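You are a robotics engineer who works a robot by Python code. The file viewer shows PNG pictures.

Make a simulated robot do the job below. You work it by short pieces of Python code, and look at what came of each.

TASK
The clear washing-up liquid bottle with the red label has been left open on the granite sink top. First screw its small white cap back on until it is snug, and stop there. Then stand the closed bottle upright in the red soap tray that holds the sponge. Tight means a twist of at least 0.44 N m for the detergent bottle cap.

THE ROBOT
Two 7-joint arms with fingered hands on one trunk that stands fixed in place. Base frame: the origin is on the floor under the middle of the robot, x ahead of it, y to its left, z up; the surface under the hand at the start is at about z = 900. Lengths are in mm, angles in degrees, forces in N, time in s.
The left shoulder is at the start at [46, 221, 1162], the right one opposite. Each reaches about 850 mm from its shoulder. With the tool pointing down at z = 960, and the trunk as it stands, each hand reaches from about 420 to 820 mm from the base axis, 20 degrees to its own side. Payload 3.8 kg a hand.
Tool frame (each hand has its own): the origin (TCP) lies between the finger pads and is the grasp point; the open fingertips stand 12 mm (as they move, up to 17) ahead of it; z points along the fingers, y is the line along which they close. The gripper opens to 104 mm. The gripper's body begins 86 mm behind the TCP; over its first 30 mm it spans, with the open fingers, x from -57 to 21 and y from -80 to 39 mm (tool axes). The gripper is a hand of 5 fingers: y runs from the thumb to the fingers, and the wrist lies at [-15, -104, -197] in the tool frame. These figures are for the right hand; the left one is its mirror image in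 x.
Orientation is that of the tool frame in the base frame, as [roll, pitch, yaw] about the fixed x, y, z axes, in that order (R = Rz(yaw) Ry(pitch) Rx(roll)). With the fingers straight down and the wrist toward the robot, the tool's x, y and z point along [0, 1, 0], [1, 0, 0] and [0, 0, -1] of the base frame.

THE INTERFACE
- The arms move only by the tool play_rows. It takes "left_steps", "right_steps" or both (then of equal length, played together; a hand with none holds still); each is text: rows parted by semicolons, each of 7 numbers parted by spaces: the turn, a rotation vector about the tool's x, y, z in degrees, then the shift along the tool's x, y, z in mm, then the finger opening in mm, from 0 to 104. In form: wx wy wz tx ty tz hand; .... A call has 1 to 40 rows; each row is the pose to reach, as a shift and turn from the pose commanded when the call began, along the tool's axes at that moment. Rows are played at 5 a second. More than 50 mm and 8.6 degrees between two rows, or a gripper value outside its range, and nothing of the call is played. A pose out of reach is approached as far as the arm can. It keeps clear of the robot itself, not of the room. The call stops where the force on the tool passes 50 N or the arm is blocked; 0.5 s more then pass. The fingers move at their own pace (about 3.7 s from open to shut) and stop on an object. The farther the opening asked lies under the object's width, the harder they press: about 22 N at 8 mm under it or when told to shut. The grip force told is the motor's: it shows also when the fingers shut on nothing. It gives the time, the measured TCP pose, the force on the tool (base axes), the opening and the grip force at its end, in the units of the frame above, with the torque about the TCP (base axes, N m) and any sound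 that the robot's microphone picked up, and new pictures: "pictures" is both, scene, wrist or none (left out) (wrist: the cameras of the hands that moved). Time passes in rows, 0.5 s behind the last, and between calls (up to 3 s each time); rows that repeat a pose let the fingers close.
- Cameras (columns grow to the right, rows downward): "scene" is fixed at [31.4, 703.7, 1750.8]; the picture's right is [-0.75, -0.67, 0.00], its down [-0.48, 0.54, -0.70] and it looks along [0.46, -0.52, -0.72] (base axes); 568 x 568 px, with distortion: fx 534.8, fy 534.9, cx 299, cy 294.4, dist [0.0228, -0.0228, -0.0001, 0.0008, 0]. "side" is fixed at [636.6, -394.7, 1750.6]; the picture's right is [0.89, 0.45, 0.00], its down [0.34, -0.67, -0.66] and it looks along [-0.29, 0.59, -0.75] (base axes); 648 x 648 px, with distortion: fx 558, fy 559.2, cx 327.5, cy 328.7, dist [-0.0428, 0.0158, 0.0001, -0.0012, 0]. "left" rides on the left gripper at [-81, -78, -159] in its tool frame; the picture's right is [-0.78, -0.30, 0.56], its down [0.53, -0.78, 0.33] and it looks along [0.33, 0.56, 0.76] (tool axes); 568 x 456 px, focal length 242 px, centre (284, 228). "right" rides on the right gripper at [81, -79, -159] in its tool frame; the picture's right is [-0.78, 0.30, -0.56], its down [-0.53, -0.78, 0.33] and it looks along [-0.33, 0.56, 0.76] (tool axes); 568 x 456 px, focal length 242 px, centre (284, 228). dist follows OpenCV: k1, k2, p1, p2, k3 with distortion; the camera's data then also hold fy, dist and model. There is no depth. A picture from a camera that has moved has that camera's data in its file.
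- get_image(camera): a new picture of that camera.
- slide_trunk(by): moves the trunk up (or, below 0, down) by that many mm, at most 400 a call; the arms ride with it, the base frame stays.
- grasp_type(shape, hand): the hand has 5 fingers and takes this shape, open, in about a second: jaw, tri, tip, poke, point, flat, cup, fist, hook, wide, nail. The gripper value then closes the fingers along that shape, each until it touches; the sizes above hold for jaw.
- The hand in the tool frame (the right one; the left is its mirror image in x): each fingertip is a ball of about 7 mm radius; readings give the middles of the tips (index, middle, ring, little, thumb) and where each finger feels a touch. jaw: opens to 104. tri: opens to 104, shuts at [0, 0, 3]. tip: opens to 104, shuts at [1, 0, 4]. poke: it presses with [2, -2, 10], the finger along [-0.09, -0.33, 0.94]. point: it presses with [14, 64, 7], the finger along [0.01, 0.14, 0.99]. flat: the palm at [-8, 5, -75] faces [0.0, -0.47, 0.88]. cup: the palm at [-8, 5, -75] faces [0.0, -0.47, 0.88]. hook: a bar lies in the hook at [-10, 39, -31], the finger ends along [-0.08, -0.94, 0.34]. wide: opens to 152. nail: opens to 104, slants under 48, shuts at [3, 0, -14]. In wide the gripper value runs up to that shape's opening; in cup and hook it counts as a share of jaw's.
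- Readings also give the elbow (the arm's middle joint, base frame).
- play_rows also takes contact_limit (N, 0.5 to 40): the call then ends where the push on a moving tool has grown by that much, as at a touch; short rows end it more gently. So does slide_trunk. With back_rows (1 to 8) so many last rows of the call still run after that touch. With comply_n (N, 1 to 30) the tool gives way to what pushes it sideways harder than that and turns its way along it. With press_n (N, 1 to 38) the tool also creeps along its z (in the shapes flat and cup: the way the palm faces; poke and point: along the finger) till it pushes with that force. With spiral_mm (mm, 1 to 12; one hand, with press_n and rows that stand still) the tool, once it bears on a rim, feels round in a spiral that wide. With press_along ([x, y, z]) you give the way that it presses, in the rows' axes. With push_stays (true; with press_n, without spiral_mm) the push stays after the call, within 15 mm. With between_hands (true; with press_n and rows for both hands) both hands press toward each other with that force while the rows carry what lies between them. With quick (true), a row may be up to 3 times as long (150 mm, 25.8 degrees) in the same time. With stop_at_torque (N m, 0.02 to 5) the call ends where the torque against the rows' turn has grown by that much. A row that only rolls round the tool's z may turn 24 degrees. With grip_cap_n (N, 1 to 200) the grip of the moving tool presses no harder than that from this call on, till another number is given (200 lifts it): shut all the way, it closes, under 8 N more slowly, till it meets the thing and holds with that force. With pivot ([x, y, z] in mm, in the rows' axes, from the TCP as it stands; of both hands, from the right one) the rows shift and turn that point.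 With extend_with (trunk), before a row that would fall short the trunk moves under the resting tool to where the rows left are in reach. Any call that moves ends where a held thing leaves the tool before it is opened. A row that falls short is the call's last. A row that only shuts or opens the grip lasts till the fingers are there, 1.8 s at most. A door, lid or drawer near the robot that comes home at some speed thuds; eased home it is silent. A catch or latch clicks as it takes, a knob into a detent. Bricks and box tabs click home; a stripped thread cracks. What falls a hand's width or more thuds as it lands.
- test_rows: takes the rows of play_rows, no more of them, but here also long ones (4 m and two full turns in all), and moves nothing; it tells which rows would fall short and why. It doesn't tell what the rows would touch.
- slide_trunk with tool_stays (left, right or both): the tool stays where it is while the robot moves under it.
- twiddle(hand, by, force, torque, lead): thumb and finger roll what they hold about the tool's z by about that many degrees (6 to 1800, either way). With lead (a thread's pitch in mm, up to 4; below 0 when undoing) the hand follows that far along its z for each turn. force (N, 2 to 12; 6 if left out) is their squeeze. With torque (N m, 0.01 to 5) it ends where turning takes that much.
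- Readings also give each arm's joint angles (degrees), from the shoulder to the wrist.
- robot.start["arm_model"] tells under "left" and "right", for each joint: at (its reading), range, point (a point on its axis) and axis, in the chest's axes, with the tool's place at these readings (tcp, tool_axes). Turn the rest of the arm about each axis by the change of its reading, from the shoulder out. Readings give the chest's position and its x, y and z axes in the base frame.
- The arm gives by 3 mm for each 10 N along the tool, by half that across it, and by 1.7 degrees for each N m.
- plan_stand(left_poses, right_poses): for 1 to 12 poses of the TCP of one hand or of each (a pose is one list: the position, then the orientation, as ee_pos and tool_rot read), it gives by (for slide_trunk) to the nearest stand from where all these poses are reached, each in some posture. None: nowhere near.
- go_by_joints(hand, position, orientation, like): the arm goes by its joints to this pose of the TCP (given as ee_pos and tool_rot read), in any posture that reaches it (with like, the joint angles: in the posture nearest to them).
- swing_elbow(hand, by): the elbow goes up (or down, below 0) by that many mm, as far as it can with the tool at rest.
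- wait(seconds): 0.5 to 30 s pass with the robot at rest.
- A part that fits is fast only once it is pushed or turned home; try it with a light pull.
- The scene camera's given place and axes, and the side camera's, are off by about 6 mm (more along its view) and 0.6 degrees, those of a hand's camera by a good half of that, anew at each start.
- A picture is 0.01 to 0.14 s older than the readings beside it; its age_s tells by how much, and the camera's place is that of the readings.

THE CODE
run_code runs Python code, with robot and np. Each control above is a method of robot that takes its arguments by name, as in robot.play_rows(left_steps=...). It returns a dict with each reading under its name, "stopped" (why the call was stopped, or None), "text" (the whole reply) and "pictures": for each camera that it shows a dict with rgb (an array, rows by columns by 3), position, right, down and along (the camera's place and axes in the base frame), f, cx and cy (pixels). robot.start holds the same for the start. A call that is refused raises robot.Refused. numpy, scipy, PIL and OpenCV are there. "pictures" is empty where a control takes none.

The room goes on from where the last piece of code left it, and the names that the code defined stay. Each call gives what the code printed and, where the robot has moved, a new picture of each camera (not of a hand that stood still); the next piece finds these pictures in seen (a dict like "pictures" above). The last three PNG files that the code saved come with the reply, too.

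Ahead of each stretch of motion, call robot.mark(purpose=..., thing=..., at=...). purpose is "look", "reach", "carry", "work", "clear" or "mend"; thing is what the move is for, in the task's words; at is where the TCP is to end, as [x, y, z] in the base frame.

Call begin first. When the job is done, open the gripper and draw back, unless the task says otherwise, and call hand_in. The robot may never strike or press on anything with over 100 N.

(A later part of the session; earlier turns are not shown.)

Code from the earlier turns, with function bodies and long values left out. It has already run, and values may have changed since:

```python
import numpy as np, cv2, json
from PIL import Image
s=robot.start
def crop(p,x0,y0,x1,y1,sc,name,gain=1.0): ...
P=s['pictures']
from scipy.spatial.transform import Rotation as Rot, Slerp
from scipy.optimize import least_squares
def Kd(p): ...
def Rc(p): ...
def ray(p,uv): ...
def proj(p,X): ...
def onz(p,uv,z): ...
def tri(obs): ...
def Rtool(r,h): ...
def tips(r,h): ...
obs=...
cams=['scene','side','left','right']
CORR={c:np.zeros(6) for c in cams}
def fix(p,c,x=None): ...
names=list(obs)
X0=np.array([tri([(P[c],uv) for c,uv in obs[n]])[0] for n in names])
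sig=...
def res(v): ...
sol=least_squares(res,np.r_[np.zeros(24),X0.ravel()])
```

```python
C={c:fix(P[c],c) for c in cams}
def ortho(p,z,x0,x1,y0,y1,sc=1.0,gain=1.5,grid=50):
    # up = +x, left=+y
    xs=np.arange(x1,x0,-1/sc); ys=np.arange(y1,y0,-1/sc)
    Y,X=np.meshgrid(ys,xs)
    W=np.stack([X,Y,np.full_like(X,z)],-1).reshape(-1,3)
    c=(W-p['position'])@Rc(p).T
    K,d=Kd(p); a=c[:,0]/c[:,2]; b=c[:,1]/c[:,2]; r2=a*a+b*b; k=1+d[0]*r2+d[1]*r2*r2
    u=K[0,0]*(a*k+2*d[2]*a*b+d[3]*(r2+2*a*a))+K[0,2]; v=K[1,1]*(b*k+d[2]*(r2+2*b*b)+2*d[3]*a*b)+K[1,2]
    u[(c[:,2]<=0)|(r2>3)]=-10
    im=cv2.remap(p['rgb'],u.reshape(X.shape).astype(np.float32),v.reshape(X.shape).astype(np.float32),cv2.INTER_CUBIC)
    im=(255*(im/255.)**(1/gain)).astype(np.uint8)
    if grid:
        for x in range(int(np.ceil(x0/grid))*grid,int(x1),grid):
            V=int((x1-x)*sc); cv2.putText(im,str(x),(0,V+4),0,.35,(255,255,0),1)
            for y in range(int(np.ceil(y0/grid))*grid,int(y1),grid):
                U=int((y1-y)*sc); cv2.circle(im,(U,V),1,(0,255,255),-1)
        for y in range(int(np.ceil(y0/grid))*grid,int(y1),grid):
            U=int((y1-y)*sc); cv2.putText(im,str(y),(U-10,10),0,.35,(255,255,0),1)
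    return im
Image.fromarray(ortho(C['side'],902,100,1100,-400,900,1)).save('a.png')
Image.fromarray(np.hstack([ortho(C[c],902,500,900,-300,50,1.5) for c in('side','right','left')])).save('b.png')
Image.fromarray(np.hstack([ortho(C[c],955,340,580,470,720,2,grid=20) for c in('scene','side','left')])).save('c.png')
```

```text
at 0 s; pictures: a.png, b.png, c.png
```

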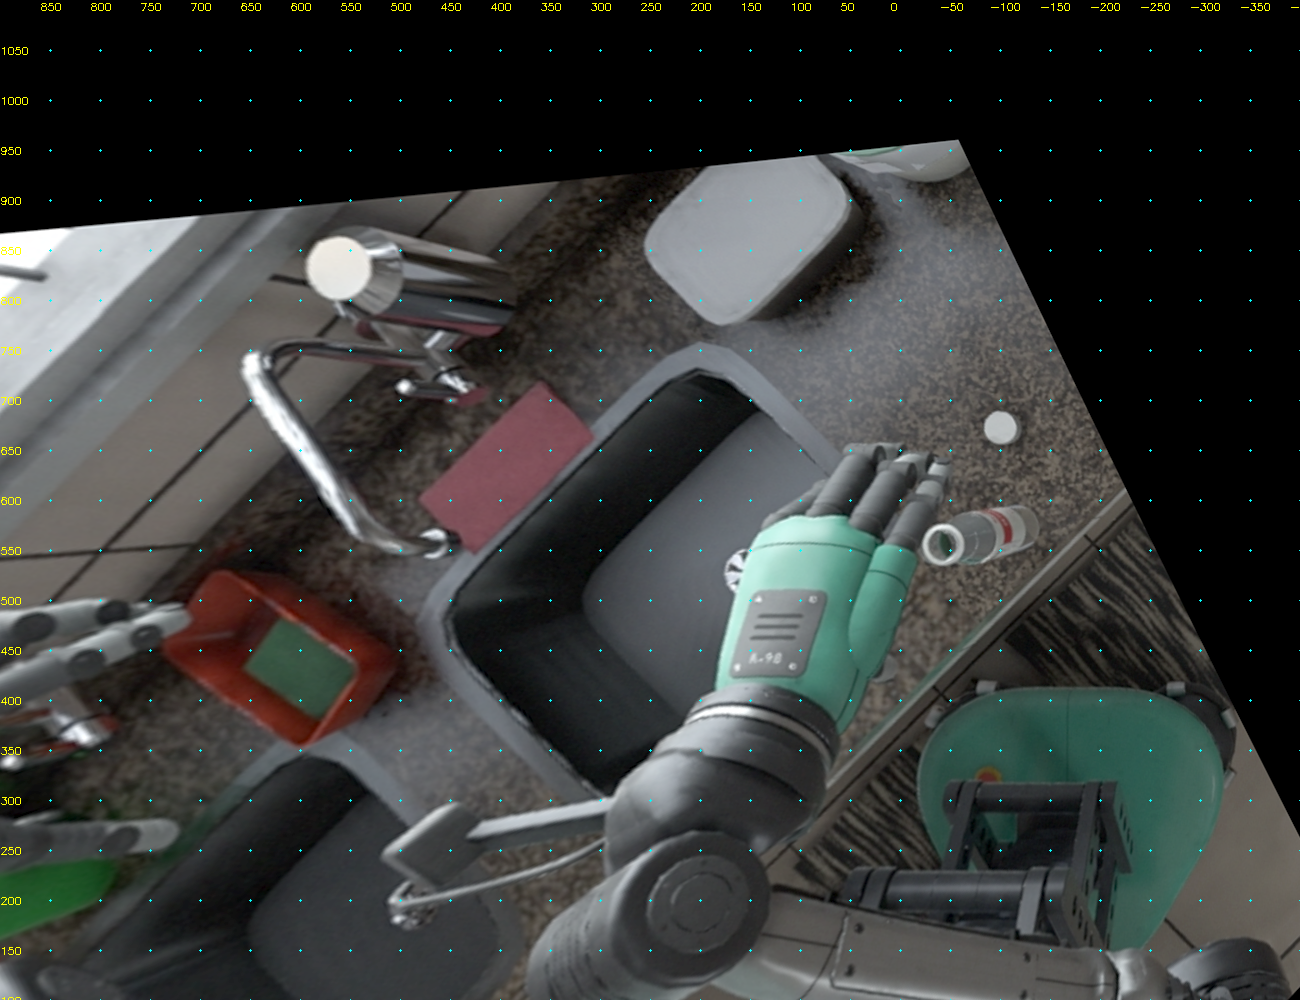

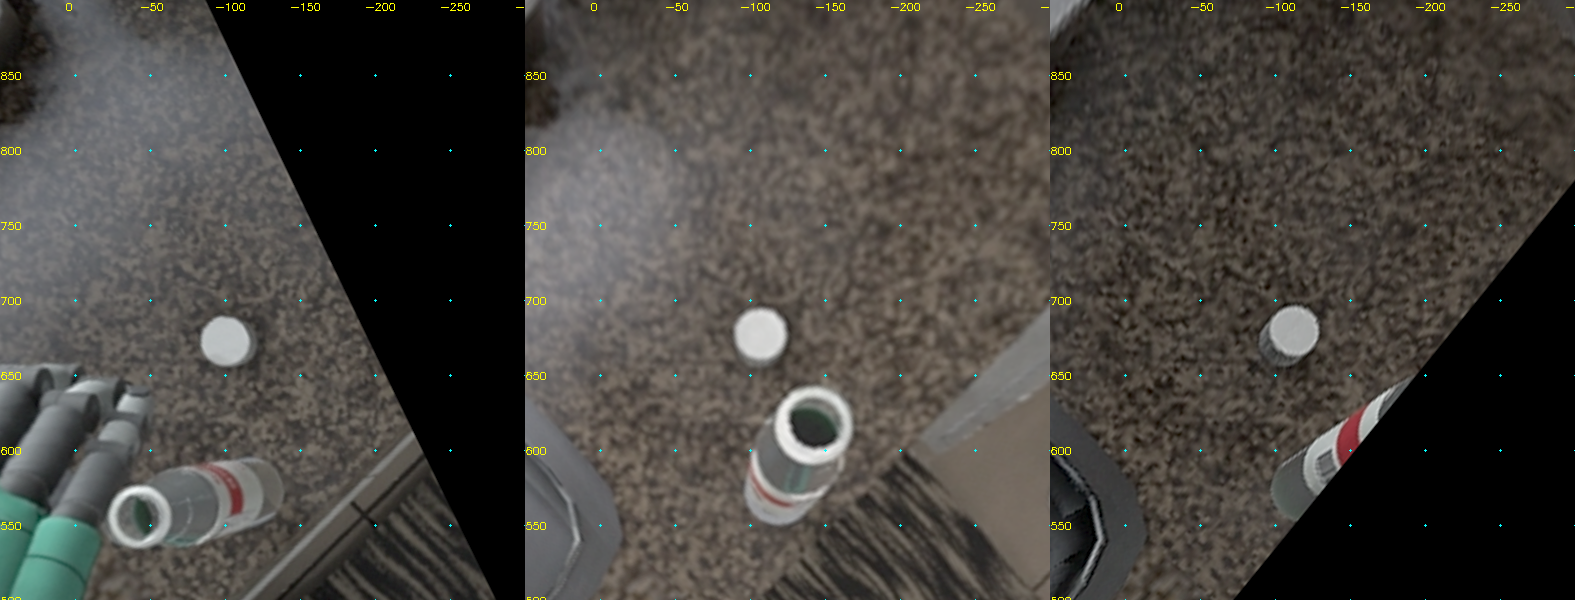

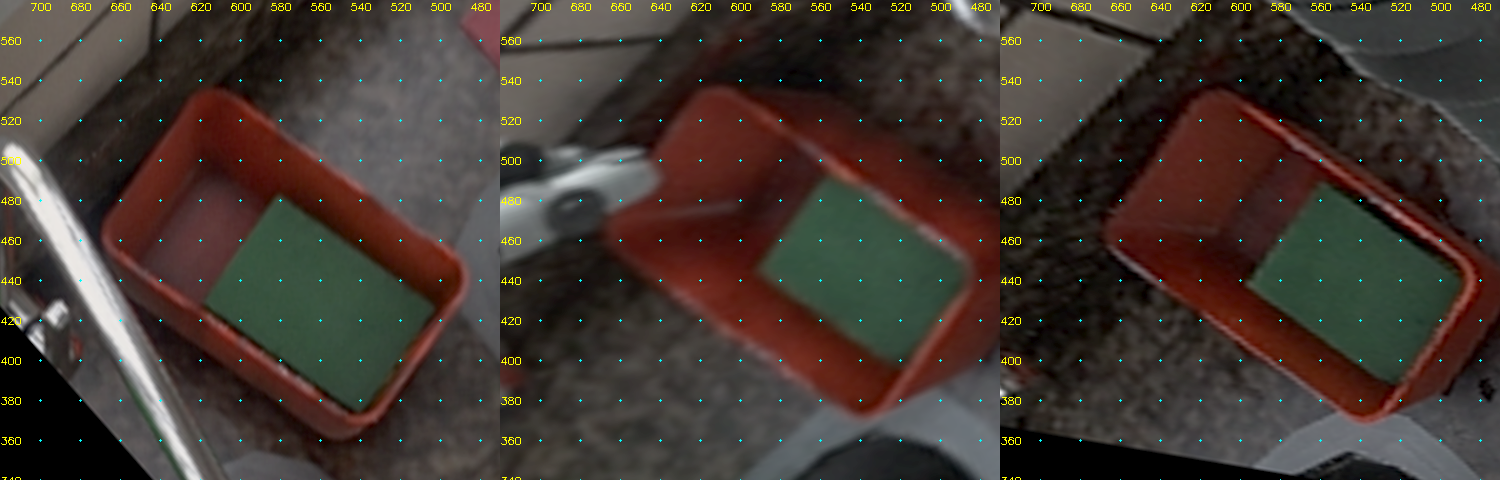

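```python
def hp(im):
    g=cv2.cvtColor(im,cv2.COLOR_RGB2GRAY).astype(np.float32)
    return cv2.GaussianBlur(g,(0,0),1.2)-cv2.GaussianBlur(g,(0,0),6)
def texmatch(pa,pb,pts,z=902,h=22,m=10,thr=0.55):
    out=[]
    for x,y in pts:
        A=ortho(pa,z,x-h,x+h+.5,y-h,y+h+.5,1,grid=0); B=ortho(pb,z,x-h-m,x+h+m+.5,y-h-m,y+h+m+.5,1,grid=0)
        if (A.sum(2)==0).any() or (B.sum(2)==0).any(): continue
        r=cv2.matchTemplate(hp(B),hp(A),cv2.TM_CCOEFF_NORMED)
        i,j=np.unravel_index(r.argmax(),r.shape)
        if r.max()<thr or i in(0,2*m) or j in (0,2*m): continue
        di=.5*(r[i-1,j]-r[i+1,j])/(r[i-1,j]-2*r[i,j]+r[i+1,j]); dj=.5*(r[i,j-1]-r[i,j+1])/(r[i,j-1]-2*r[i,j]+r[i,j+1])
        d=np.array([-(i+di-m),-(j+dj-m)])
        out.append((x,y,d,r.max(),proj(pa,[x,y,z])[0],proj(pb,[x+d[0],y+d[1],z])[0]))
    return out
e1=np.array([.70,-.714]); e2=np.array([.714,.70])
gp=[(x,y) for x in range(480,1000,45) for y in range(-380,130,45) if 305<np.dot((x,y),e2)<610 and 415<np.dot((x,y),e1)<800 and np.hypot(x-672,y+105)>45 and np.hypot(x-580,y+110)>65]
gp+=[(480,-30),(440,10),(400,50),(360,90),(320,130),(540,510),(580,520),(380,470),(340,470),(300,430),(260,390),(760,290),(780,260),(220,330),(250,210)]
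TM=[]
for a,b in [('side','right'),('side','left'),('right','left'),('scene','right'),('scene','left'),('scene','side')]:
    o=texmatch(C[a],C[b],gp); print(a,b,len(o),[(x,y,d.round(1).tolist()) for x,y,d,*_ in o][:12])
    TM+=[(a,b,t[4],t[5]) for t in o]
```

```text
side right 17 [(660, -155, [0.3, -0.3]), (660, -20, [0.3, 0.5]), (705, -65, [-0.5, 0.0]), (705, -20, [-0.7, -0.1]), (705, 25, [-1.1, -0.1]), (705, 70, [-1.5, -0.4]), (750, -110, [-0.3, 0.1]), (750, -65, [-0.6, 0.2]), (750, -20, [-0.8, 0.1]), (750, 25, [-1.1, -0.0]), (750, 70, [-0.6, -0.3]), (795, -65, [-0.8, 0.3])]
side left 17 [(660, -20, [0.8, 0.8]), (705, -65, [0.0, 0.4]), (705, -20, [0.1, 0.2]), (705, 25, [0.1, 0.1]), (705, 70, [0.0, -0.0]), (750, -110, [0.1, 0.6]), (750, -65, [0.1, 0.5]), (750, -20, [0.2, 0.4]), (750, 25, [0.1, 0.2]), (750, 70, [0.5, 0.0]), (795, -65, [0.2, 0.6]), (795, -20, [0.3, 0.4])]
right left 36 [(615, -20, [0.7, 0.6]), (660, -20, [0.7, 0.5]), (660, 25, [1.0, 0.4]), (705, -155, [-0.1, 0.8]), (705, -65, [0.6, 0.6]), (705, -20, [0.8, 0.3]), (705, 25, [1.2, 0.1]), (705, 70, [1.6, 0.4]), (750, -200, [-0.3, 0.9]), (750, -155, [0.2, 0.6]), (750, -110, [0.3, 0.4]), (750, -65, [0.7, 0.3])]
scene right 22 [(705, 25, [-2.7, 2.1]), (705, 70, [-2.8, 1.5]), (750, -290, [0.3, 1.7]), (750, -20, [-2.3, 2.6]), (750, 25, [-2.5, 2.2]), (750, 70, [-2.8, 2.2]), (795, -110, [-2.3, 3.2]), (795, -65, [-2.2, 2.7]), (795, -20, [-2.6, 3.1]), (795, 25, [-3.2, 2.3]), (840, -155, [-1.7, 3.5]), (840, -110, [-2.2, 3.3])]
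scene left 19 [(705, 25, [-1.4, 2.4]), (705, 70, [-1.2, 2.0]), (750, -20, [-1.2, 2.8]), (750, 25, [-1.4, 2.7]), (750, 70, [-1.2, 2.4]), (795, -110, [-2.0, 3.7]), (795, -65, [-1.2, 3.0]), (795, -20, [-1.3, 2.9]), (795, 25, [-1.5, 2.8]), (840, -155, [-1.0, 3.4]), (840, -110, [-1.3, 3.4]), (840, -65, [-1.3, 3.2])]
scene side 16 [(705, 25, [-1.5, 2.2]), (705, 70, [-1.2, 2.0]), (750, -20, [-1.3, 2.4]), (750, 25, [-1.4, 2.4]), (750, 70, [-1.7, 2.4]), (795, -65, [-1.4, 2.4]), (795, -20, [-1.7, 2.6]), (795, 25, [-1.7, 2.4]), (840, -65, [-1.7, 2.7]), (840, -20, [-1.9, 2.6]), (480, -30, [-0.4, 1.2]), (440, 10, [-0.5, 0.3])]
at 0 s; pictures: none, as the robot has not moved
```

```python
names=[n for n in obs if n not in('t2','knob')]
X0=np.array([tri([(C[c],uv) for c,uv in obs[n]])[0] for n in names])
def res(v):
    Cc={c:fix(P[c],c,v[6*i:6*i+6]) for i,c in enumerate(cams)}
    z=v[24]; X=v[25:].reshape(-1,3); r=[]
    for n,x in zip(names,X):
        for c,uv in obs[n]: r+=list((proj(Cc[c],x)[0]-uv)/0.5)
    for a,b,ua,ub in TM: r+=list((onz(Cc[a],ua,z)-onz(Cc[b],ub,z))[:2]/0.6)
    for i,c in enumerate(cams): r+=list(v[6*i:6*i+6]/sig[c])
    r.append((z-900)/3)
    return np.array(r)
sol=least_squares(res,np.r_[np.concatenate([CORR[c] for c in cams]),902,X0.ravel()],loss='soft_l1')
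print(sol.cost, sol.x[:24].reshape(4,6),sol.x[24])
for n,x in zip(names,sol.x[25:].reshape(-1,3)): print(n,x)
for i,c in enumerate(cams): CORR[c]=sol.x[6*i:6*i+6]
C={c:fix(P[c],c) for c in cams}
def circ(c,r,n=60):
    t=np.linspace(0,2*np.pi,n); return np.array(c)+r*np.c_[np.cos(t),np.sin(t),0*t]
def over(p,box,sc,curves,gain=1.4,col=(0,255,255)):
    im=crop(p,*box,sc,None,gain)
    for cu in curves:
        uv=(proj(p,cu)-box[:2]+.5)*sc
        for q in uv: cv2.circle(im,(int(q[0]),int(q[1])),1,col,-1)
    return im
def hs(ims):
    H=max(i.shape[0] for i in ims); return np.hstack([np.pad(i,((0,H-i.shape[0]),(0,0),(0,0))) for i in ims])
B=sol.x[25:].reshape(-1,3)[names.index('ring')]; CAP=sol.x[25:].reshape(-1,3)[names.index('cap')]
cur=[circ([B[0],B[1],z],r,40) for z,r in[(902,21),(950,22),(1025,22),(B[2],17),(1098,14)]]+[circ(CAP,16.5,30),circ([CAP[0],CAP[1],901],16.5,30)]
Image.fromarray(hs([over(C['scene'],(340,165,385,265),9,cur),over(C['side'],(345,490,460,605),8,cur)])).save('a.png')
Image.fromarray(hs([over(C['right'],(135,230,215,320),9,cur),over(C['left'],(485,110,568,195),9,cur)])).save('b.png')
```

```text
30.158856843153508 [[ 3.04  1.44  3.01  0.04 -0.14  0.  ]
 [ 3.16 -1.08  0.36  0.3  -0.01 -0.16]
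 [-4.93 -0.04  2.41  0.01 -0.   -0.12]
 [ 1.04  5.98  0.96 -0.05  0.2  -0.05]] 900.7773008947723
c1 [718.2  356.35 904.8 ]
c2 [663.12 303.84 903.85]
c3 [544.27 425.39 899.64]
c4 [599.73 479.17 903.06]
filt [ 784.57  330.27 1106.54]
t1 [1009.95  191.82 1011.55]
spA [492.31 579.61 931.04]
spB [436.68 618.8  930.27]
cap [ 671.43 -105.56  917.04]
ring [ 573.06 -117.94 1082.58]
at 0 s; pictures: a.png, b.png
```

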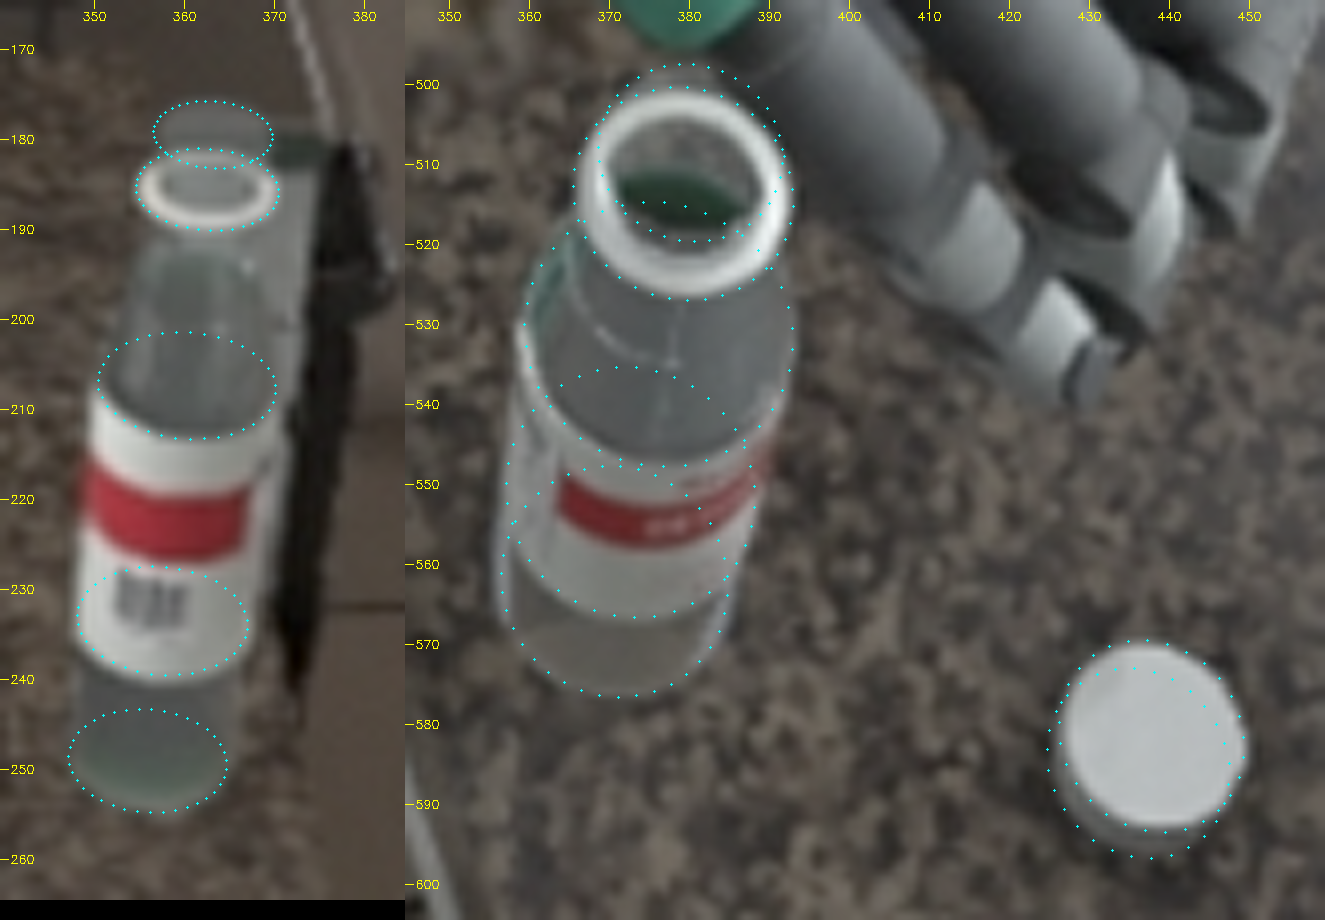

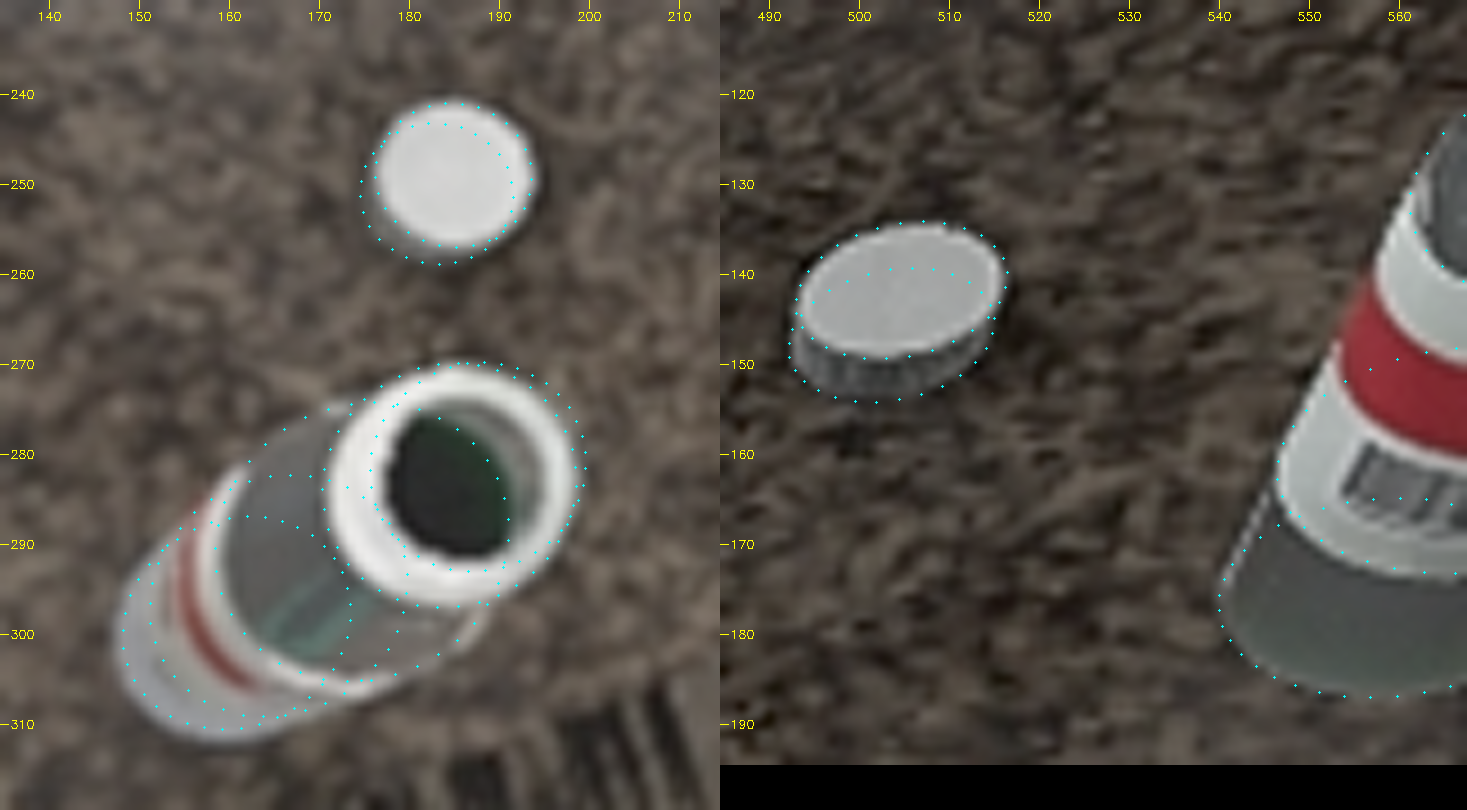

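```python
def rrect(c,ang,L,W,r,z,n=120):
    u=np.array([np.cos(np.radians(ang)),np.sin(np.radians(ang))]); v=np.array([-u[1],u[0]]); pts=[]
    cs=[(1,1),(-1,1),(-1,-1),(1,-1)]
    for k,(a,b) in enumerate(cs):
        for t in np.linspace(k*90,k*90+90,6):
            pts.append((a*(L/2-r)+r*np.cos(np.radians(t)),b*(W/2-r)+r*np.sin(np.radians(t))))
    pts=np.array(pts+[pts[0]]); d=np.r_[0,np.cumsum(np.linalg.norm(np.diff(pts,axis=0),axis=1))]
    t=np.linspace(0,d[-1],n); q=np.c_[np.interp(t,d,pts[:,0]),np.interp(t,d,pts[:,1])]
    return np.c_[np.array(c)+q[:,:1]*u+q[:,1:]*v,np.full(n,z)]
TC=np.array([450.5,578.5]); TA=54.5
tu=np.array([np.cos(np.radians(TA)),np.sin(np.radians(TA))]); tv=np.array([-tu[1],tu[0]])
cur=[rrect(TC,TA,162,104,13,951),rrect(TC,TA,140,82,8,903),rrect(TC-22*tu,TA,94,68,.5,930.5)]
Image.fromarray(over(C['scene'],(80,430,220,540),8,cur,1.7)).save('a.png')
Image.fromarray(hs([over(C['side'],(395,200,505,290),7,cur,1.7),over(C['left'],(215,350,310,440),7,cur,1.9)])).save('b.png')
print('spout',tri([(C['scene'],(228,280)),(C['side'],(473.5,303.5)),(C['left'],(318,265))]))
print('tap bend',tri([(C['scene'],(125,261)),(C['side'],(578,275))]))
print('tap bend2',tri([(C['scene'],(221,264)),(C['side'],(484,284))]))
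print('tap2 spout',tri([(C['scene'],(210,570)),(C['side'],(375,137))]))
print('tap2 lever',tri([(C['scene'],(94,554)),(C['side'],(439,173))]))
print('tile',tri([(C['scene'],(59,453)),(C['side'],(510,213))]), tri([(C['scene'],(45,429)),(C['side'],(517,189))]))
crop(C['scene'],0,400,240,568,5,'c.png',1.6);
```

```text
spout (array([ 573.88,  276.38, 1084.82]), [array([ 0.1, -0. ]), array([-0.1,  0.2]), array([-0.2,  0. ])])
tap bend (array([ 714.61,  384.46, 1117.65]), [array([0.3, 0.2]), array([ 0.4, -0.2])])
tap bend2 (array([ 579.7 ,  283.85, 1125.47]), [array([-0.6, -0.3]), array([-0.7,  0.2])])
tap2 spout (array([ 238.28,  624.23, 1114.47]), [array([-7.3, -2.4]), array([-3.9,  0.8])])
tap2 lever (array([ 381.49,  694.43, 1027.82]), [array([0.6, 0.2]), array([ 0.3, -0.1])])
tile (array([ 558.12,  648.91, 1006.25]), [array([-1.6, -0.7]), array([-1.1,  0.5])]) (array([ 559.04,  646.33, 1070.41]), [array([-0.9, -0.4]), array([-0.6,  0.3])])
at 0 s; pictures: a.png, b.png, c.png
```

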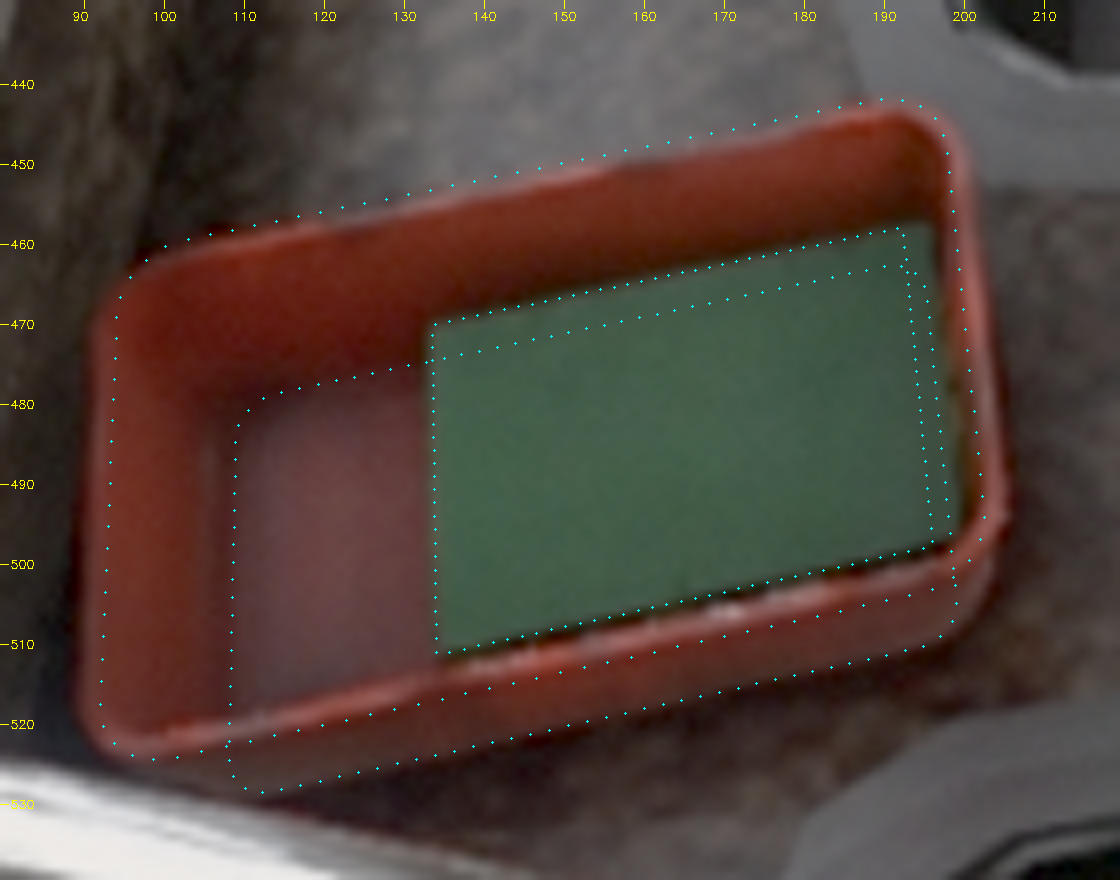

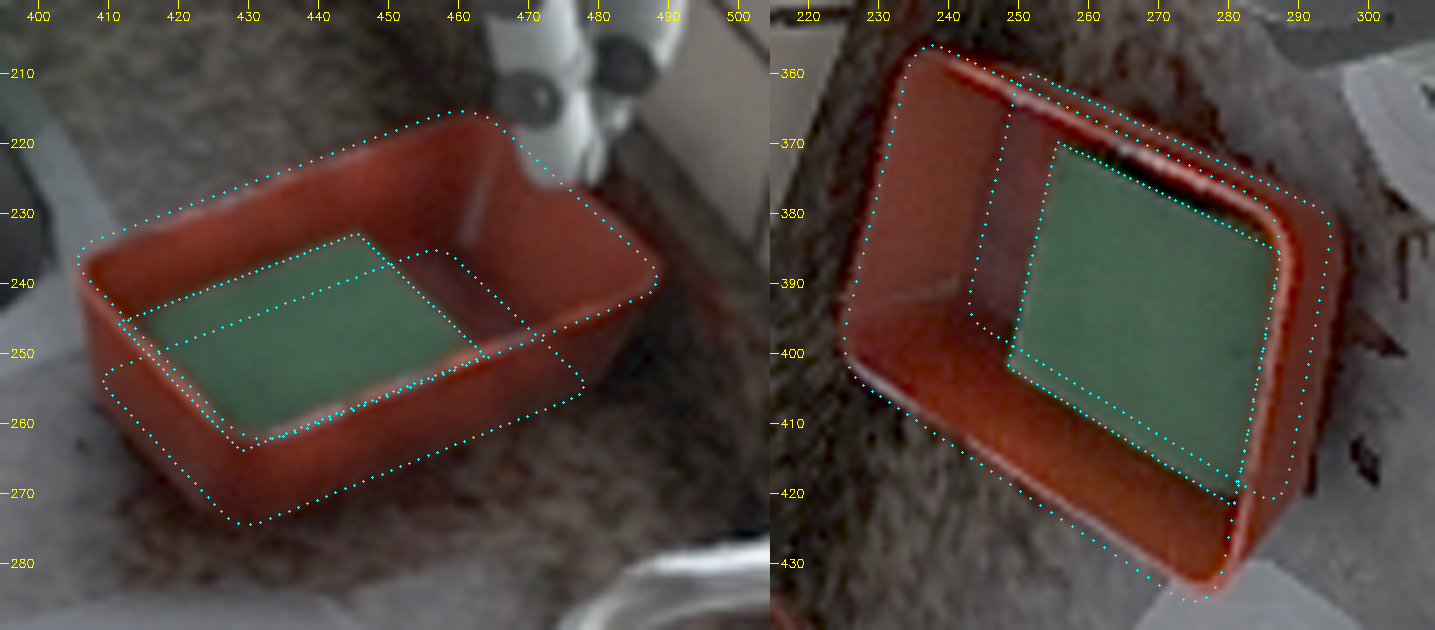

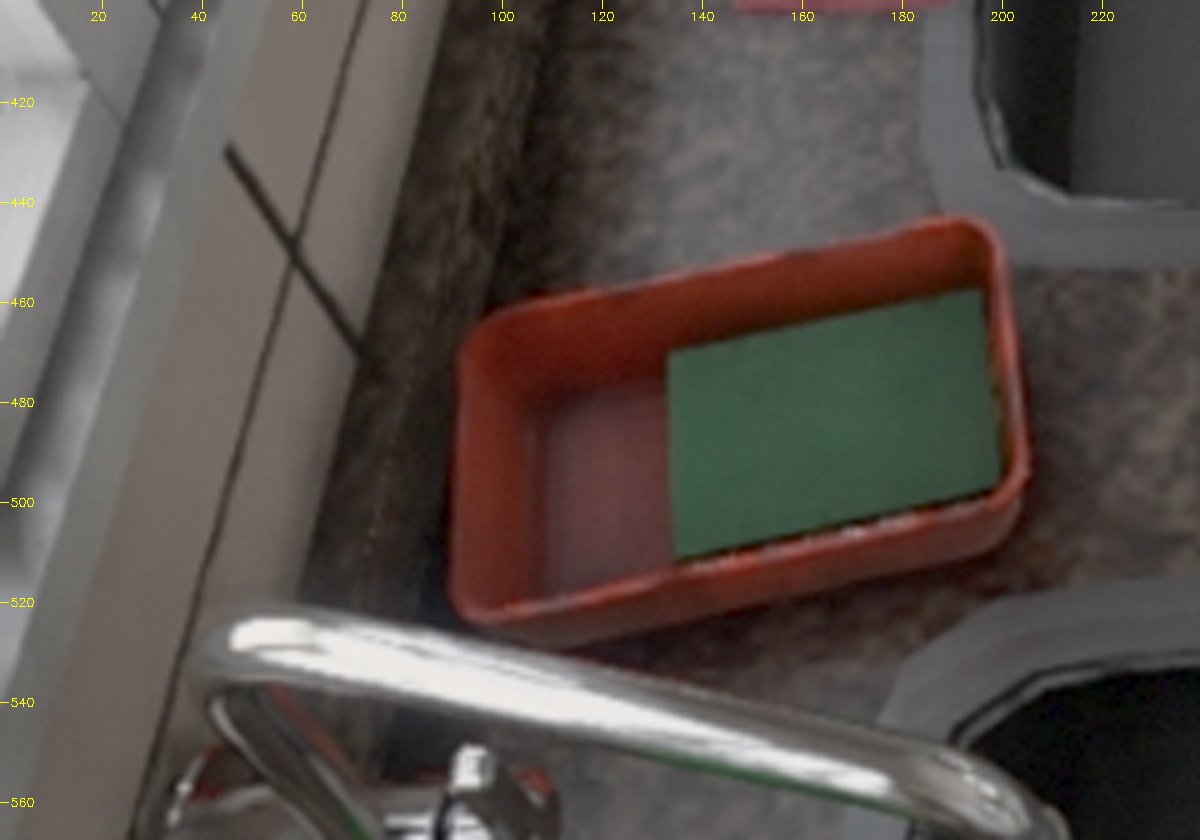

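```python
def Rdown(psi): return Rot.from_euler('xyz',[180,0,psi],degrees=True).as_matrix()
def Rside(phi,tilt=0):
    a=np.radians(phi); z=np.array([np.cos(a),np.sin(a),0]); x=np.array([0,0,-1.]); y=np.cross(z,x)
    return np.c_[x,y,z]@Rot.from_euler('y',tilt,degrees=True).as_matrix()
def eul(R): return Rot.from_matrix(R).as_euler('xyz',degrees=True)
def pose(p,R): return [float(a) for a in list(p)+list(eul(R))]
import warnings; warnings.filterwarnings('ignore')
for psi in (160,170,180,190,200):
    r=robot.plan_stand(right_poses=[pose([671.4,-105.6,912],Rdown(psi))]); print('pick',psi,r['text'])
for psi in (-30,0,30,60,180,210,240):
    r=robot.plan_stand(right_poses=[pose([573,-118,1107],Rdown(psi))]); print('screw',psi,r['text'])
for phi in (-90,-70,-50):
    r=robot.plan_stand(left_poses=[pose([573,-118,1017],Rside(phi))]); print('hold',phi,r['text'])
for phi in (0,15,30):
    r=robot.plan_stand(left_poses=[pose([479,619,1020],Rside(phi))]); print('tray',phi,r['text'])
```

```text
pick 160 by: -200.0
pick 170 by: -200.0
pick 180 by: -200.0
pick 190 by: None
pick 200 by: None
screw -30 by: None
screw 0 by: 0.0
screw 30 by: 0.0
screw 60 by: 0.0
screw 180 by: 0.0
screw 210 by: None
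screw 240 by: None
hold -90 by: 0.0
hold -70 by: 0.0
hold -50 by: 0.0
tray 0 by: 0.0
tray 15 by: 0.0
tray 30 by: 0.0
at 4 s; pictures: scene, side
```

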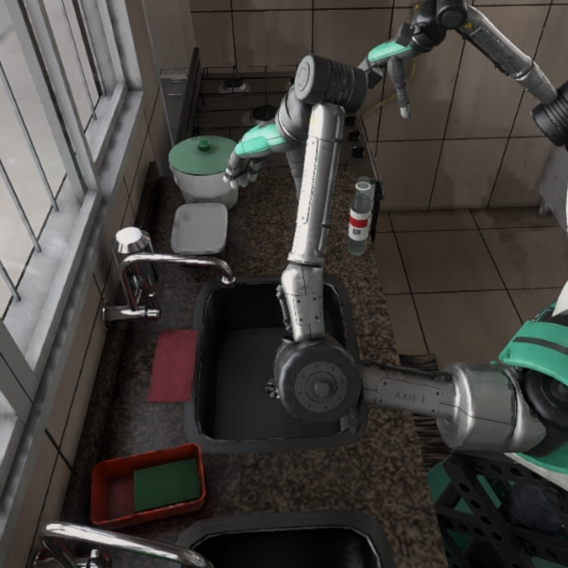

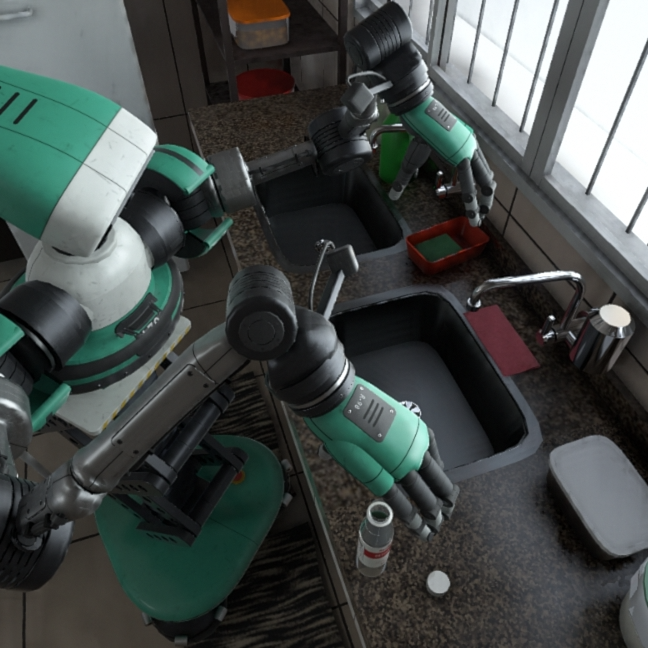

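```python
AM=s['arm_model']
def fk(h,q,r=s,pts=False):
    m=AM[h]; R=np.eye(3); t=np.zeros(3); out=[]
    for i in range(7):
        a=np.array(m['axis'][i]); a/=np.linalg.norm(a); p=np.array(m['point'][i])
        out.append(R@p+t)
        Ri=Rot.from_rotvec(a*np.radians(q[i]-m['at'][i])).as_matrix()
        t=t+R@(p-Ri@p); R=R@Ri
    Cx=np.array(r['chest axes']).T; c=np.array(r['chest position'])
    p=Cx@(R@np.array(m['tcp'])+t)+c; Rt=Cx@R@np.array(m['tool_axes']).T
    if pts: return p,Rt,[Cx@o+c for o in out]
    return p,Rt
for h in('left','right'):
    p,R,o=fk(h,s[h+'_joint angles'],pts=True); print(p,eul(R),o[1],o[3],o[5])
q=list(s['right_joint angles'])
for e in (2,10,20,30,40):
    q[3]=e; o=fk('right',q,pts=True)[2]; print(e,np.linalg.norm(o[5]-o[1]))
CMD={h:(np.array(s[h+'_ee_pos']),Rtool(s,h)) for h in('left','right')}
def rows(h,poses,base=None):
    p0,R0=base or CMD[h]; out=[]
    for p,R,g in poses:
        w=Rot.from_matrix(R0.T@R).as_rotvec(degrees=True); t=R0.T@(np.array(p)-p0)
        out.append(' '.join('%.2f'%a for a in list(w)+list(t)+[g]))
    return '; '.join(out)
for psi in (160,170,180):
    r=robot.test_rows(right_steps=rows('right',[([640,-130,1130],Rdown(psi),60),([671.4,-105.6,1000],Rdown(psi),60),([671.4,-105.6,912],Rdown(psi),60)])); print(psi,r['text'])
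```

```text
[ 491.36  230.18 1286.27] [-179.98   -0.04   90.08] [  46.13  220.82 1162.15] [ 262.66  408.42 1226.18] [ 386.92  244.83 1483.52]
[ 576.44 -153.76 1254.55] [-179.95    0.04   90.08] [  46.3  -221.38 1162.15] [ 290.71 -357.06 1251.9 ] [ 472.23 -168.75 1451.97]
2 620.9893196020463
10 622.8632794931916
20 620.9529316406878
30 614.3325537151522
40 603.0529374119459
160 right hand would fall short: row 1, 2, 3 (row 1: joint 7 at its end (1 is at the shoulder); short by 78.0 mm and 38.0 degrees; another posture of the arm reaches the last pose; with extend_with the robot looks for a place from which the rows are in reach)
right fingertips at the last pose, as now bent (base frame): [[686.0, -50.0, 910.0], [703.0, -55.0, 909.0], [719.0, -61.0, 913.0], [732.0, -68.0, 932.0], [652.0, -162.0, 911.0]]
170 right hand would fall short: row 1, 2, 3 (row 1: joint 7 at its end (1 is at the shoulder); short by 86.0 mm and 48.0 degrees; another posture of the arm reaches the last pose; with extend_with the robot looks for a place from which the rows are in reach)
right fingertips at the last pose, as now bent (base frame): [[676.0, -49.0, 910.0], [693.0, -51.0, 909.0], [710.0, -54.0, 913.0], [724.0, -58.0, 932.0], [662.0, -165.0, 911.0]]
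180 right hand would fall short: row 1, 2, 3 (row 1: joint 7 at its end (1 is at the shoulder); short by 92.0 mm and 58.0 degrees; the last pose is in reach with the trunk moved by -50.0 mm; with extend_with the robot looks for a place from which the rows are in reach)
right fingertips at the last pose, as now bent (base frame): [[666.0, -49.0, 910.0], [683.0, -48.0, 909.0], [700.0, -48.0, 913.0], [715.0, -50.0, 932.0], [672.0, -166.0, 911.0]]
at 7 s; pictures: scene, side
```

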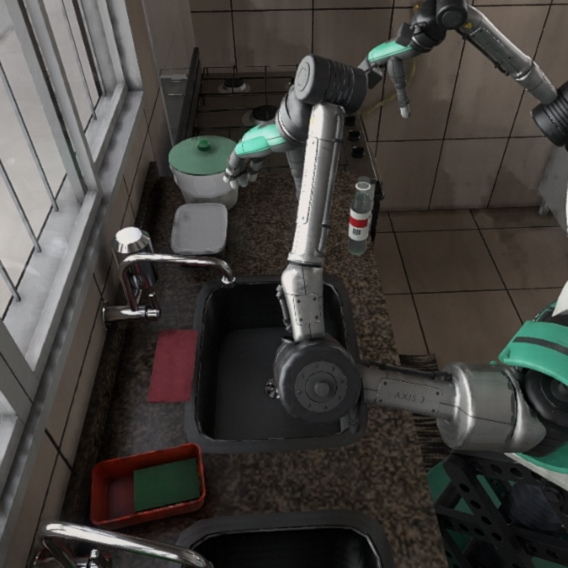

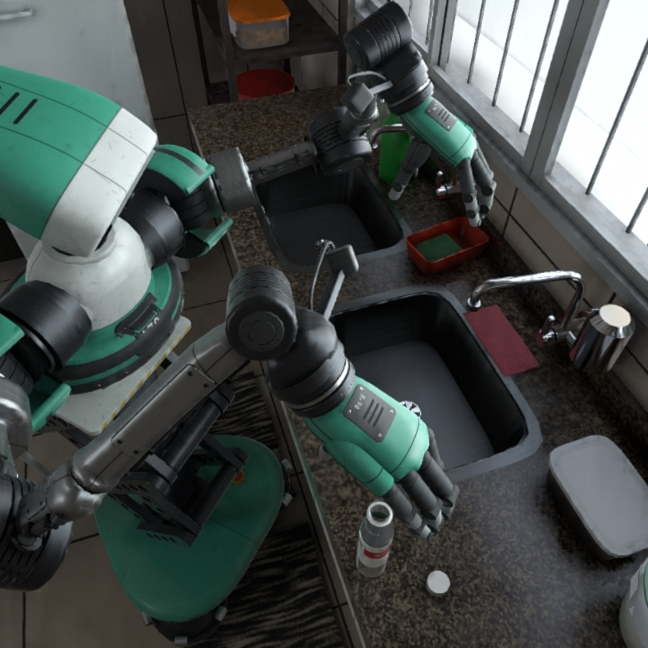

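```python
def ik(h,p,R,q0,r=s,w=0.02,elz=None):
    lo,hi=np.array(AM[h]['range']).T
    q0=np.clip(np.array(q0,float),lo+1.01,hi-1.01)
    def f(q):
        a,b,o=fk(h,q,r,True)
        e=[a-p,Rot.from_matrix(b@R.T).as_rotvec(degrees=True)*4,(q-q0)*w]
        if elz is not None: e.append([(o[3][2]-elz)*0.05])
        return np.concatenate(e)
    so=least_squares(f,q0,bounds=(lo+1,hi-1))
    return so.x,np.linalg.norm(so.fun[:6]),fk(h,so.x,r,True)[2]
for b in [(573,-118),(500,-45),(470,-13)]:
    print('bottle',b)
    for seq in ([90,110,130,150],[70,50,30,10,-10,-30]):
        q=s['right_joint angles']
        for psi in seq:
            q,e,o=ik('right',np.array([*b,1107]),Rdown(psi),q); print(' R',psi,q.round(0),round(e,1),o[3].round(0))
    for phi in (-90,-70,-50):
        q=s['left_joint angles']; sl=Slerp([0,1],Rot.from_matrix([CMD['left'][1],Rside(phi)]))
        for t in np.linspace(0,1,8)[1:]:
            q,e,o=ik('left',CMD['left'][0]*(1-t)+t*np.array([*b,1017]),sl(t).as_matrix(),q)
        print(' L',phi,q.round(0),round(e,1),o[3].round(0),o[5].round(0))
```

```text
bottle (573, -118)
 R 90 [ 100.   39.  -70.   97. -116.   91. -126.] 0.0 [ 291. -382. 1183.]
 R 110 [  97.   42.  -66.   96. -108.   82. -148.] 0.0 [ 282. -396. 1173.]
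 R 130 [ 104.   45.  -76.   91.  -90.   72. -171.] 3.5 [ 272. -406. 1197.]
 R 150 [ 107.   47.  -81.   99.  -90.   67. -171.] 71.8 [ 263. -415. 1206.]
 R 70 [ 102.   33.  -73.   95. -122.  101. -107.] 0.0 [ 304. -358. 1192.]
 R 50 [ 103.   27.  -74.   88. -124.  113.  -91.] 0.0 [ 318. -327. 1199.]
 R 30 [ 115.   21.  -91.   79. -110.  114.  -71.] 0.0 [ 317. -297. 1248.]
 R 10 [ 124.   12. -107.   66.  -92.  114.  -56.] 0.0 [ 311. -254. 1284.]
 R -10 [ 129.    0. -126.   50.  -70.  114.  -47.] 0.0 [ 305. -199. 1299.]
 R -30 [ 131.   -7. -146.   41.  -46.  114.  -37.] 13.1 [ 300. -167. 1300.]
 L -90 [ 45.  21. -48.  92.  67. -14.  65.] 0.0 [233. 303. 951.] [ 469.   79. 1002.]
 L -70 [ 28.   7. -38. 102.  -4. -25. 112.] 0.0 [172. 237. 897.] [ 407.   32. 1002.]
 L -50 [ 42.  11. -61. 101. -41. -55. 159.] 0.0 [223. 253. 930.] [ 366.  -34. 1002.]
bottle (500, -45)
 R 90 [ 101.   33.  -70.  109. -116.   99. -111.] 0.0 [ 306. -356. 1190.]
 R 110 [  98.   37.  -67.  109. -110.   88. -132.] 0.0 [ 295. -377. 1177.]
 R 130 [  94.   39.  -63.  106. -101.   82. -155.] 0.0 [ 289. -386. 1163.]
 R 150 [  98.   41.  -68.  104.  -90.   75. -171.] 23.4 [ 284. -393. 1178.]
 R 70 [ 103.   26.  -73.  105. -119.  111.  -93.] 0.0 [ 319. -325. 1198.]
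 R 50 [ 114.   21.  -85.   97. -109.  114.  -72.] 0.0 [ 317. -299. 1244.]
 R 30 [124.  14. -98.  88. -94. 114. -55.] 0.0 [ 307. -265. 1289.]
 R 10 [ 131.    6. -110.   77.  -77.  114.  -41.] 0.0 [ 296. -226. 1316.]
 R -10 [ 136.   -2. -123.   65.  -59.  114.  -31.] 0.0 [ 284. -184. 1330.]
 R -30 [ 139.  -14. -146.   53.  -32.  114.  -26.] 0.0 [ 269. -134. 1332.]
 L -90 [ 31.  37. -41. 114.  64. -14.  71.] 0.0 [164. 380. 945.] [ 396.  152. 1002.]
 L -70 [ 14.  21. -34. 123.  -1. -27. 112.] 0.0 [104. 310. 888.] [ 334.  105. 1002.]
 L -50 [ 29.  26. -58. 124. -42. -58. 157.] 0.0 [162. 328. 915.] [ 293.   39. 1002.]
bottle (470, -13)
 R 90 [ 102.   28.  -71.  111. -115.  102. -104.] 0.0 [ 315. -335. 1195.]
 R 110 [  99.   33.  -67.  113. -111.   91. -125.] 0.0 [ 305. -359. 1181.]
 R 130 [  95.   36.  -63.  111. -103.   83. -148.] 0.0 [ 298. -372. 1166.]
 R 150 [  96.   38.  -65.  106.  -90.   77. -171.] 2.6 [ 294. -378. 1169.]
 R 70 [ 104.   22.  -73.  107. -117.  114.  -86.] 0.0 [ 326. -302. 1203.]
 R 50 [ 117.   17.  -87.   99. -103.  114.  -65.] 0.0 [ 316. -278. 1263.]
 R 30 [127.  10. -98.  89. -88. 114. -49.] 0.0 [ 303. -243. 1302.]
 R 10 [ 133.    3. -109.   79.  -72.  114.  -36.] 0.0 [ 290. -206. 1326.]
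 R -10 [ 138.   -5. -122.   68.  -54.  114.  -26.] 0.0 [ 276. -169. 1337.]
 R -30 [ 142.  -15. -141.   57.  -30.  114.  -19.] 0.0 [ 260. -127. 1340.]
 L -90 [ 25.  46. -39. 121.  68. -11.  70.] 0.0 [136. 417. 963.] [ 366.  184. 1002.]
 L -70 [  7.  27. -29. 130.   1. -26. 112.] 0.0 [ 69. 341. 895.] [ 304.  137. 1002.]
 L -50 [ 18.  31. -52. 132. -44. -55. 154.] 0.0 [115. 349. 907.] [ 263.   71. 1002.]
at 7 s; pictures: none, as the robot has not moved
```

```python
def ik_free(h,p,R,q0,elz,r=s):
    def f(q):
        a,b,o=fk(h,q,r,True)
        return np.r_[a-p,Rot.from_matrix(b@R.T).as_rotvec(degrees=True)*4,(o[3][2]-elz)*0.3]
    so=least_squares(f,q0); q=so.x.copy()
    if q[5]>0: q[4]+=180;q[5]*=-1;q[6]+=180
    q=(q+180)%360-180
    return q,np.linalg.norm(so.fun[:6]),fk(h,q,r,True)[2]
for b,phis in [((573,-118),(-110,-90,-75,-60)),((480,-23),(-110,-90,-75,-60)),((479,619),(-30,-10,10,30))]:
    print(b)
    for phi in phis:
        for ez in (1000,1080,1160):
            q,e,o=ik_free('left',np.array([*b,1017]),Rside(phi),[60,40,-70,95,60,-30,60],ez)
            print(' ',phi,q.round(0),round(e,1),o[3].round(0),o[5].round(0))
```

```text
(573, -118)
  -110 [ 59.  20. -57.  73. 135. -33.   7.] 0.0 [ 278.  299. 1000.] [ 542.  103. 1002.]
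  -110 [  80.   26.  -91.   73. -167.  -27.  -28.] 0.0 [ 309.  322. 1080.] [ 542.  103. 1002.]
  -110 [ 100.   20. -124.   73. -119.  -38.  -54.] 0.0 [ 329.  298. 1160.] [ 542.  103. 1002.]
  -90 [ 58.  28. -66.  92.  19.  -4. 127.] 0.0 [ 262.  336. 1000.] [ 469.   79. 1002.]
  -90 [  79.   32.  -94.   92.  -67.  -16. -128.] 0.0 [ 297.  349. 1080.] [ 469.   79. 1002.]
  -90 [ 100.   26. -120.   92.  -65.  -31. -110.] 0.0 [ 320.  327. 1160.] [ 469.   79. 1002.]
  -75 [ 58.  28. -72. 100. -27. -28. 173.] 0.0 [ 263.  334. 1000.] [ 421.   46. 1002.]
  -75 [  80.   30.  -97.  100.  -34.  -37. -159.] 0.0 [ 301.  342. 1080.] [ 421.   46. 1002.]
  -75 [ 100.   24. -120.  100.  -34.  -46. -139.] 0.0 [ 323.  317. 1160.] [ 421.   46. 1002.]
  -60 [ 60.  24. -78. 103. -31. -52. 176.] 0.0 [ 274.  311. 1000.] [ 384.    1. 1002.]
  -60 [  81.   24. -100.  103.  -26.  -60. -166.] 0.0 [ 313.  313. 1080.] [ 384.    1. 1002.]
  -60 [ 100.   18. -119.  103.  -18.  -66. -149.] 0.0 [ 333.  285. 1160.] [ 384.    1. 1002.]
(480, -23)
  -110 [ 46.  45. -53. 103. 141. -28.   7.] 0.0 [ 199.  412. 1000.] [ 449.  198. 1002.]
  -110 [  73.   52.  -87.  103. -169.  -24.  -31.] 0.0 [ 232.  433. 1080.] [ 449.  198. 1002.]
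  -110 [ 101.   47. -121.  103. -128.  -33.  -61.] 0.0 [ 263.  419. 1160.] [ 449.  198. 1002.]
  -90 [ 40.  51. -55. 118.  17.  -4. 128.] 0.0 [ 170.  432. 1000.] [ 376.  174. 1002.]
  -90 [  71.   57.  -89.  119.  -69.  -16. -133.] 0.0 [ 212.  449. 1080.] [ 376.  174. 1002.]
  -90 [ 101.   51. -123.  119.  -70.  -32. -119.] 0.0 [ 248.  434. 1160.] [ 376.  174. 1002.]
  -75 [ 41.  51. -62. 126. -31. -28. 173.] 0.0 [ 172.  431. 1000.] [ 328.  141. 1002.]
  -75 [  73.   55.  -95.  126.  -41.  -39. -162.] 0.0 [ 221.  442. 1080.] [ 328.  141. 1002.]
  -75 [ 101.   48. -125.  126.  -44.  -50. -144.] 0.0 [ 261.  421. 1160.] [ 328.  140. 1002.]
  -60 [ 49.  46. -75. 130. -36. -55. 176.] 0.0 [ 199.  412. 1000.] [ 291.   96. 1002.]
  -60 [  77.   47. -103.  130.  -34.  -65. -168.] 0.0 [ 252.  413. 1080.] [ 291.   96. 1002.]
  -60 [ 101.   39. -126.  130.  -29.  -74. -152.] 0.0 [ 290.  385. 1160.] [ 291.   96. 1002.]
(479, 619)
  -30 [ 157.  131. -137.   89.  137.  -21.    9.] 0.0 [ -25.  455. 1000.] [ 256.  627. 1002.]
  -30 [ 133.  117. -135.   89. -152.  -18.  -44.] 0.0 [ -34.  491. 1080.] [ 256.  627. 1002.]
  -30 [  88.  106. -111.   89. -109.  -31.  -71.] 0.0 [  -8.  509. 1160.] [ 256.  627. 1002.]
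  -10 [ 151.  133. -140.  104.  -20.  -13.  166.] 0.0 [ -46.  447. 1000.] [ 267.  550. 1002.]
  -10 [ 129.  119. -135.  104.  -48.  -24. -149.] 0.0 [ -47.  487. 1080.] [ 267.  550. 1002.]
  -10 [  90.  108. -111.  104.  -52.  -37. -127.] 0.0 [ -19.  507. 1160.] [ 267.  550. 1002.]
  10 [ 155.  130. -151.  111.  -31.  -47.  176.] 0.0 [ -25.  455. 1000.] [ 303.  482. 1002.]
  10 [ 136.  113. -146.  111.  -29.  -55. -165.] 0.0 [ -17.  496. 1080.] [ 303.  482. 1002.]
  10 [  85.  101. -107.  111.  -25.  -63. -148.] 0.0 [  16.  513. 1160.] [ 303.  482. 1002.]
  30 [ 172.  124. -171.  109.  -33.  -77.  177.] 0.0 [  33.  465. 1000.] [ 360.  430. 1002.]
  30 [ 168.  105. -178.  109.  -21.  -85. -168.] 0.0 [  49.  503. 1080.] [ 360.  430. 1002.]
  30 [ 144.   87. -166.  109.   -8.  -89. -152.] 0.0 [  83.  512. 1160.] [ 360.  430. 1002.]
at 7 s; pictures: none, as the robot has not moved
```

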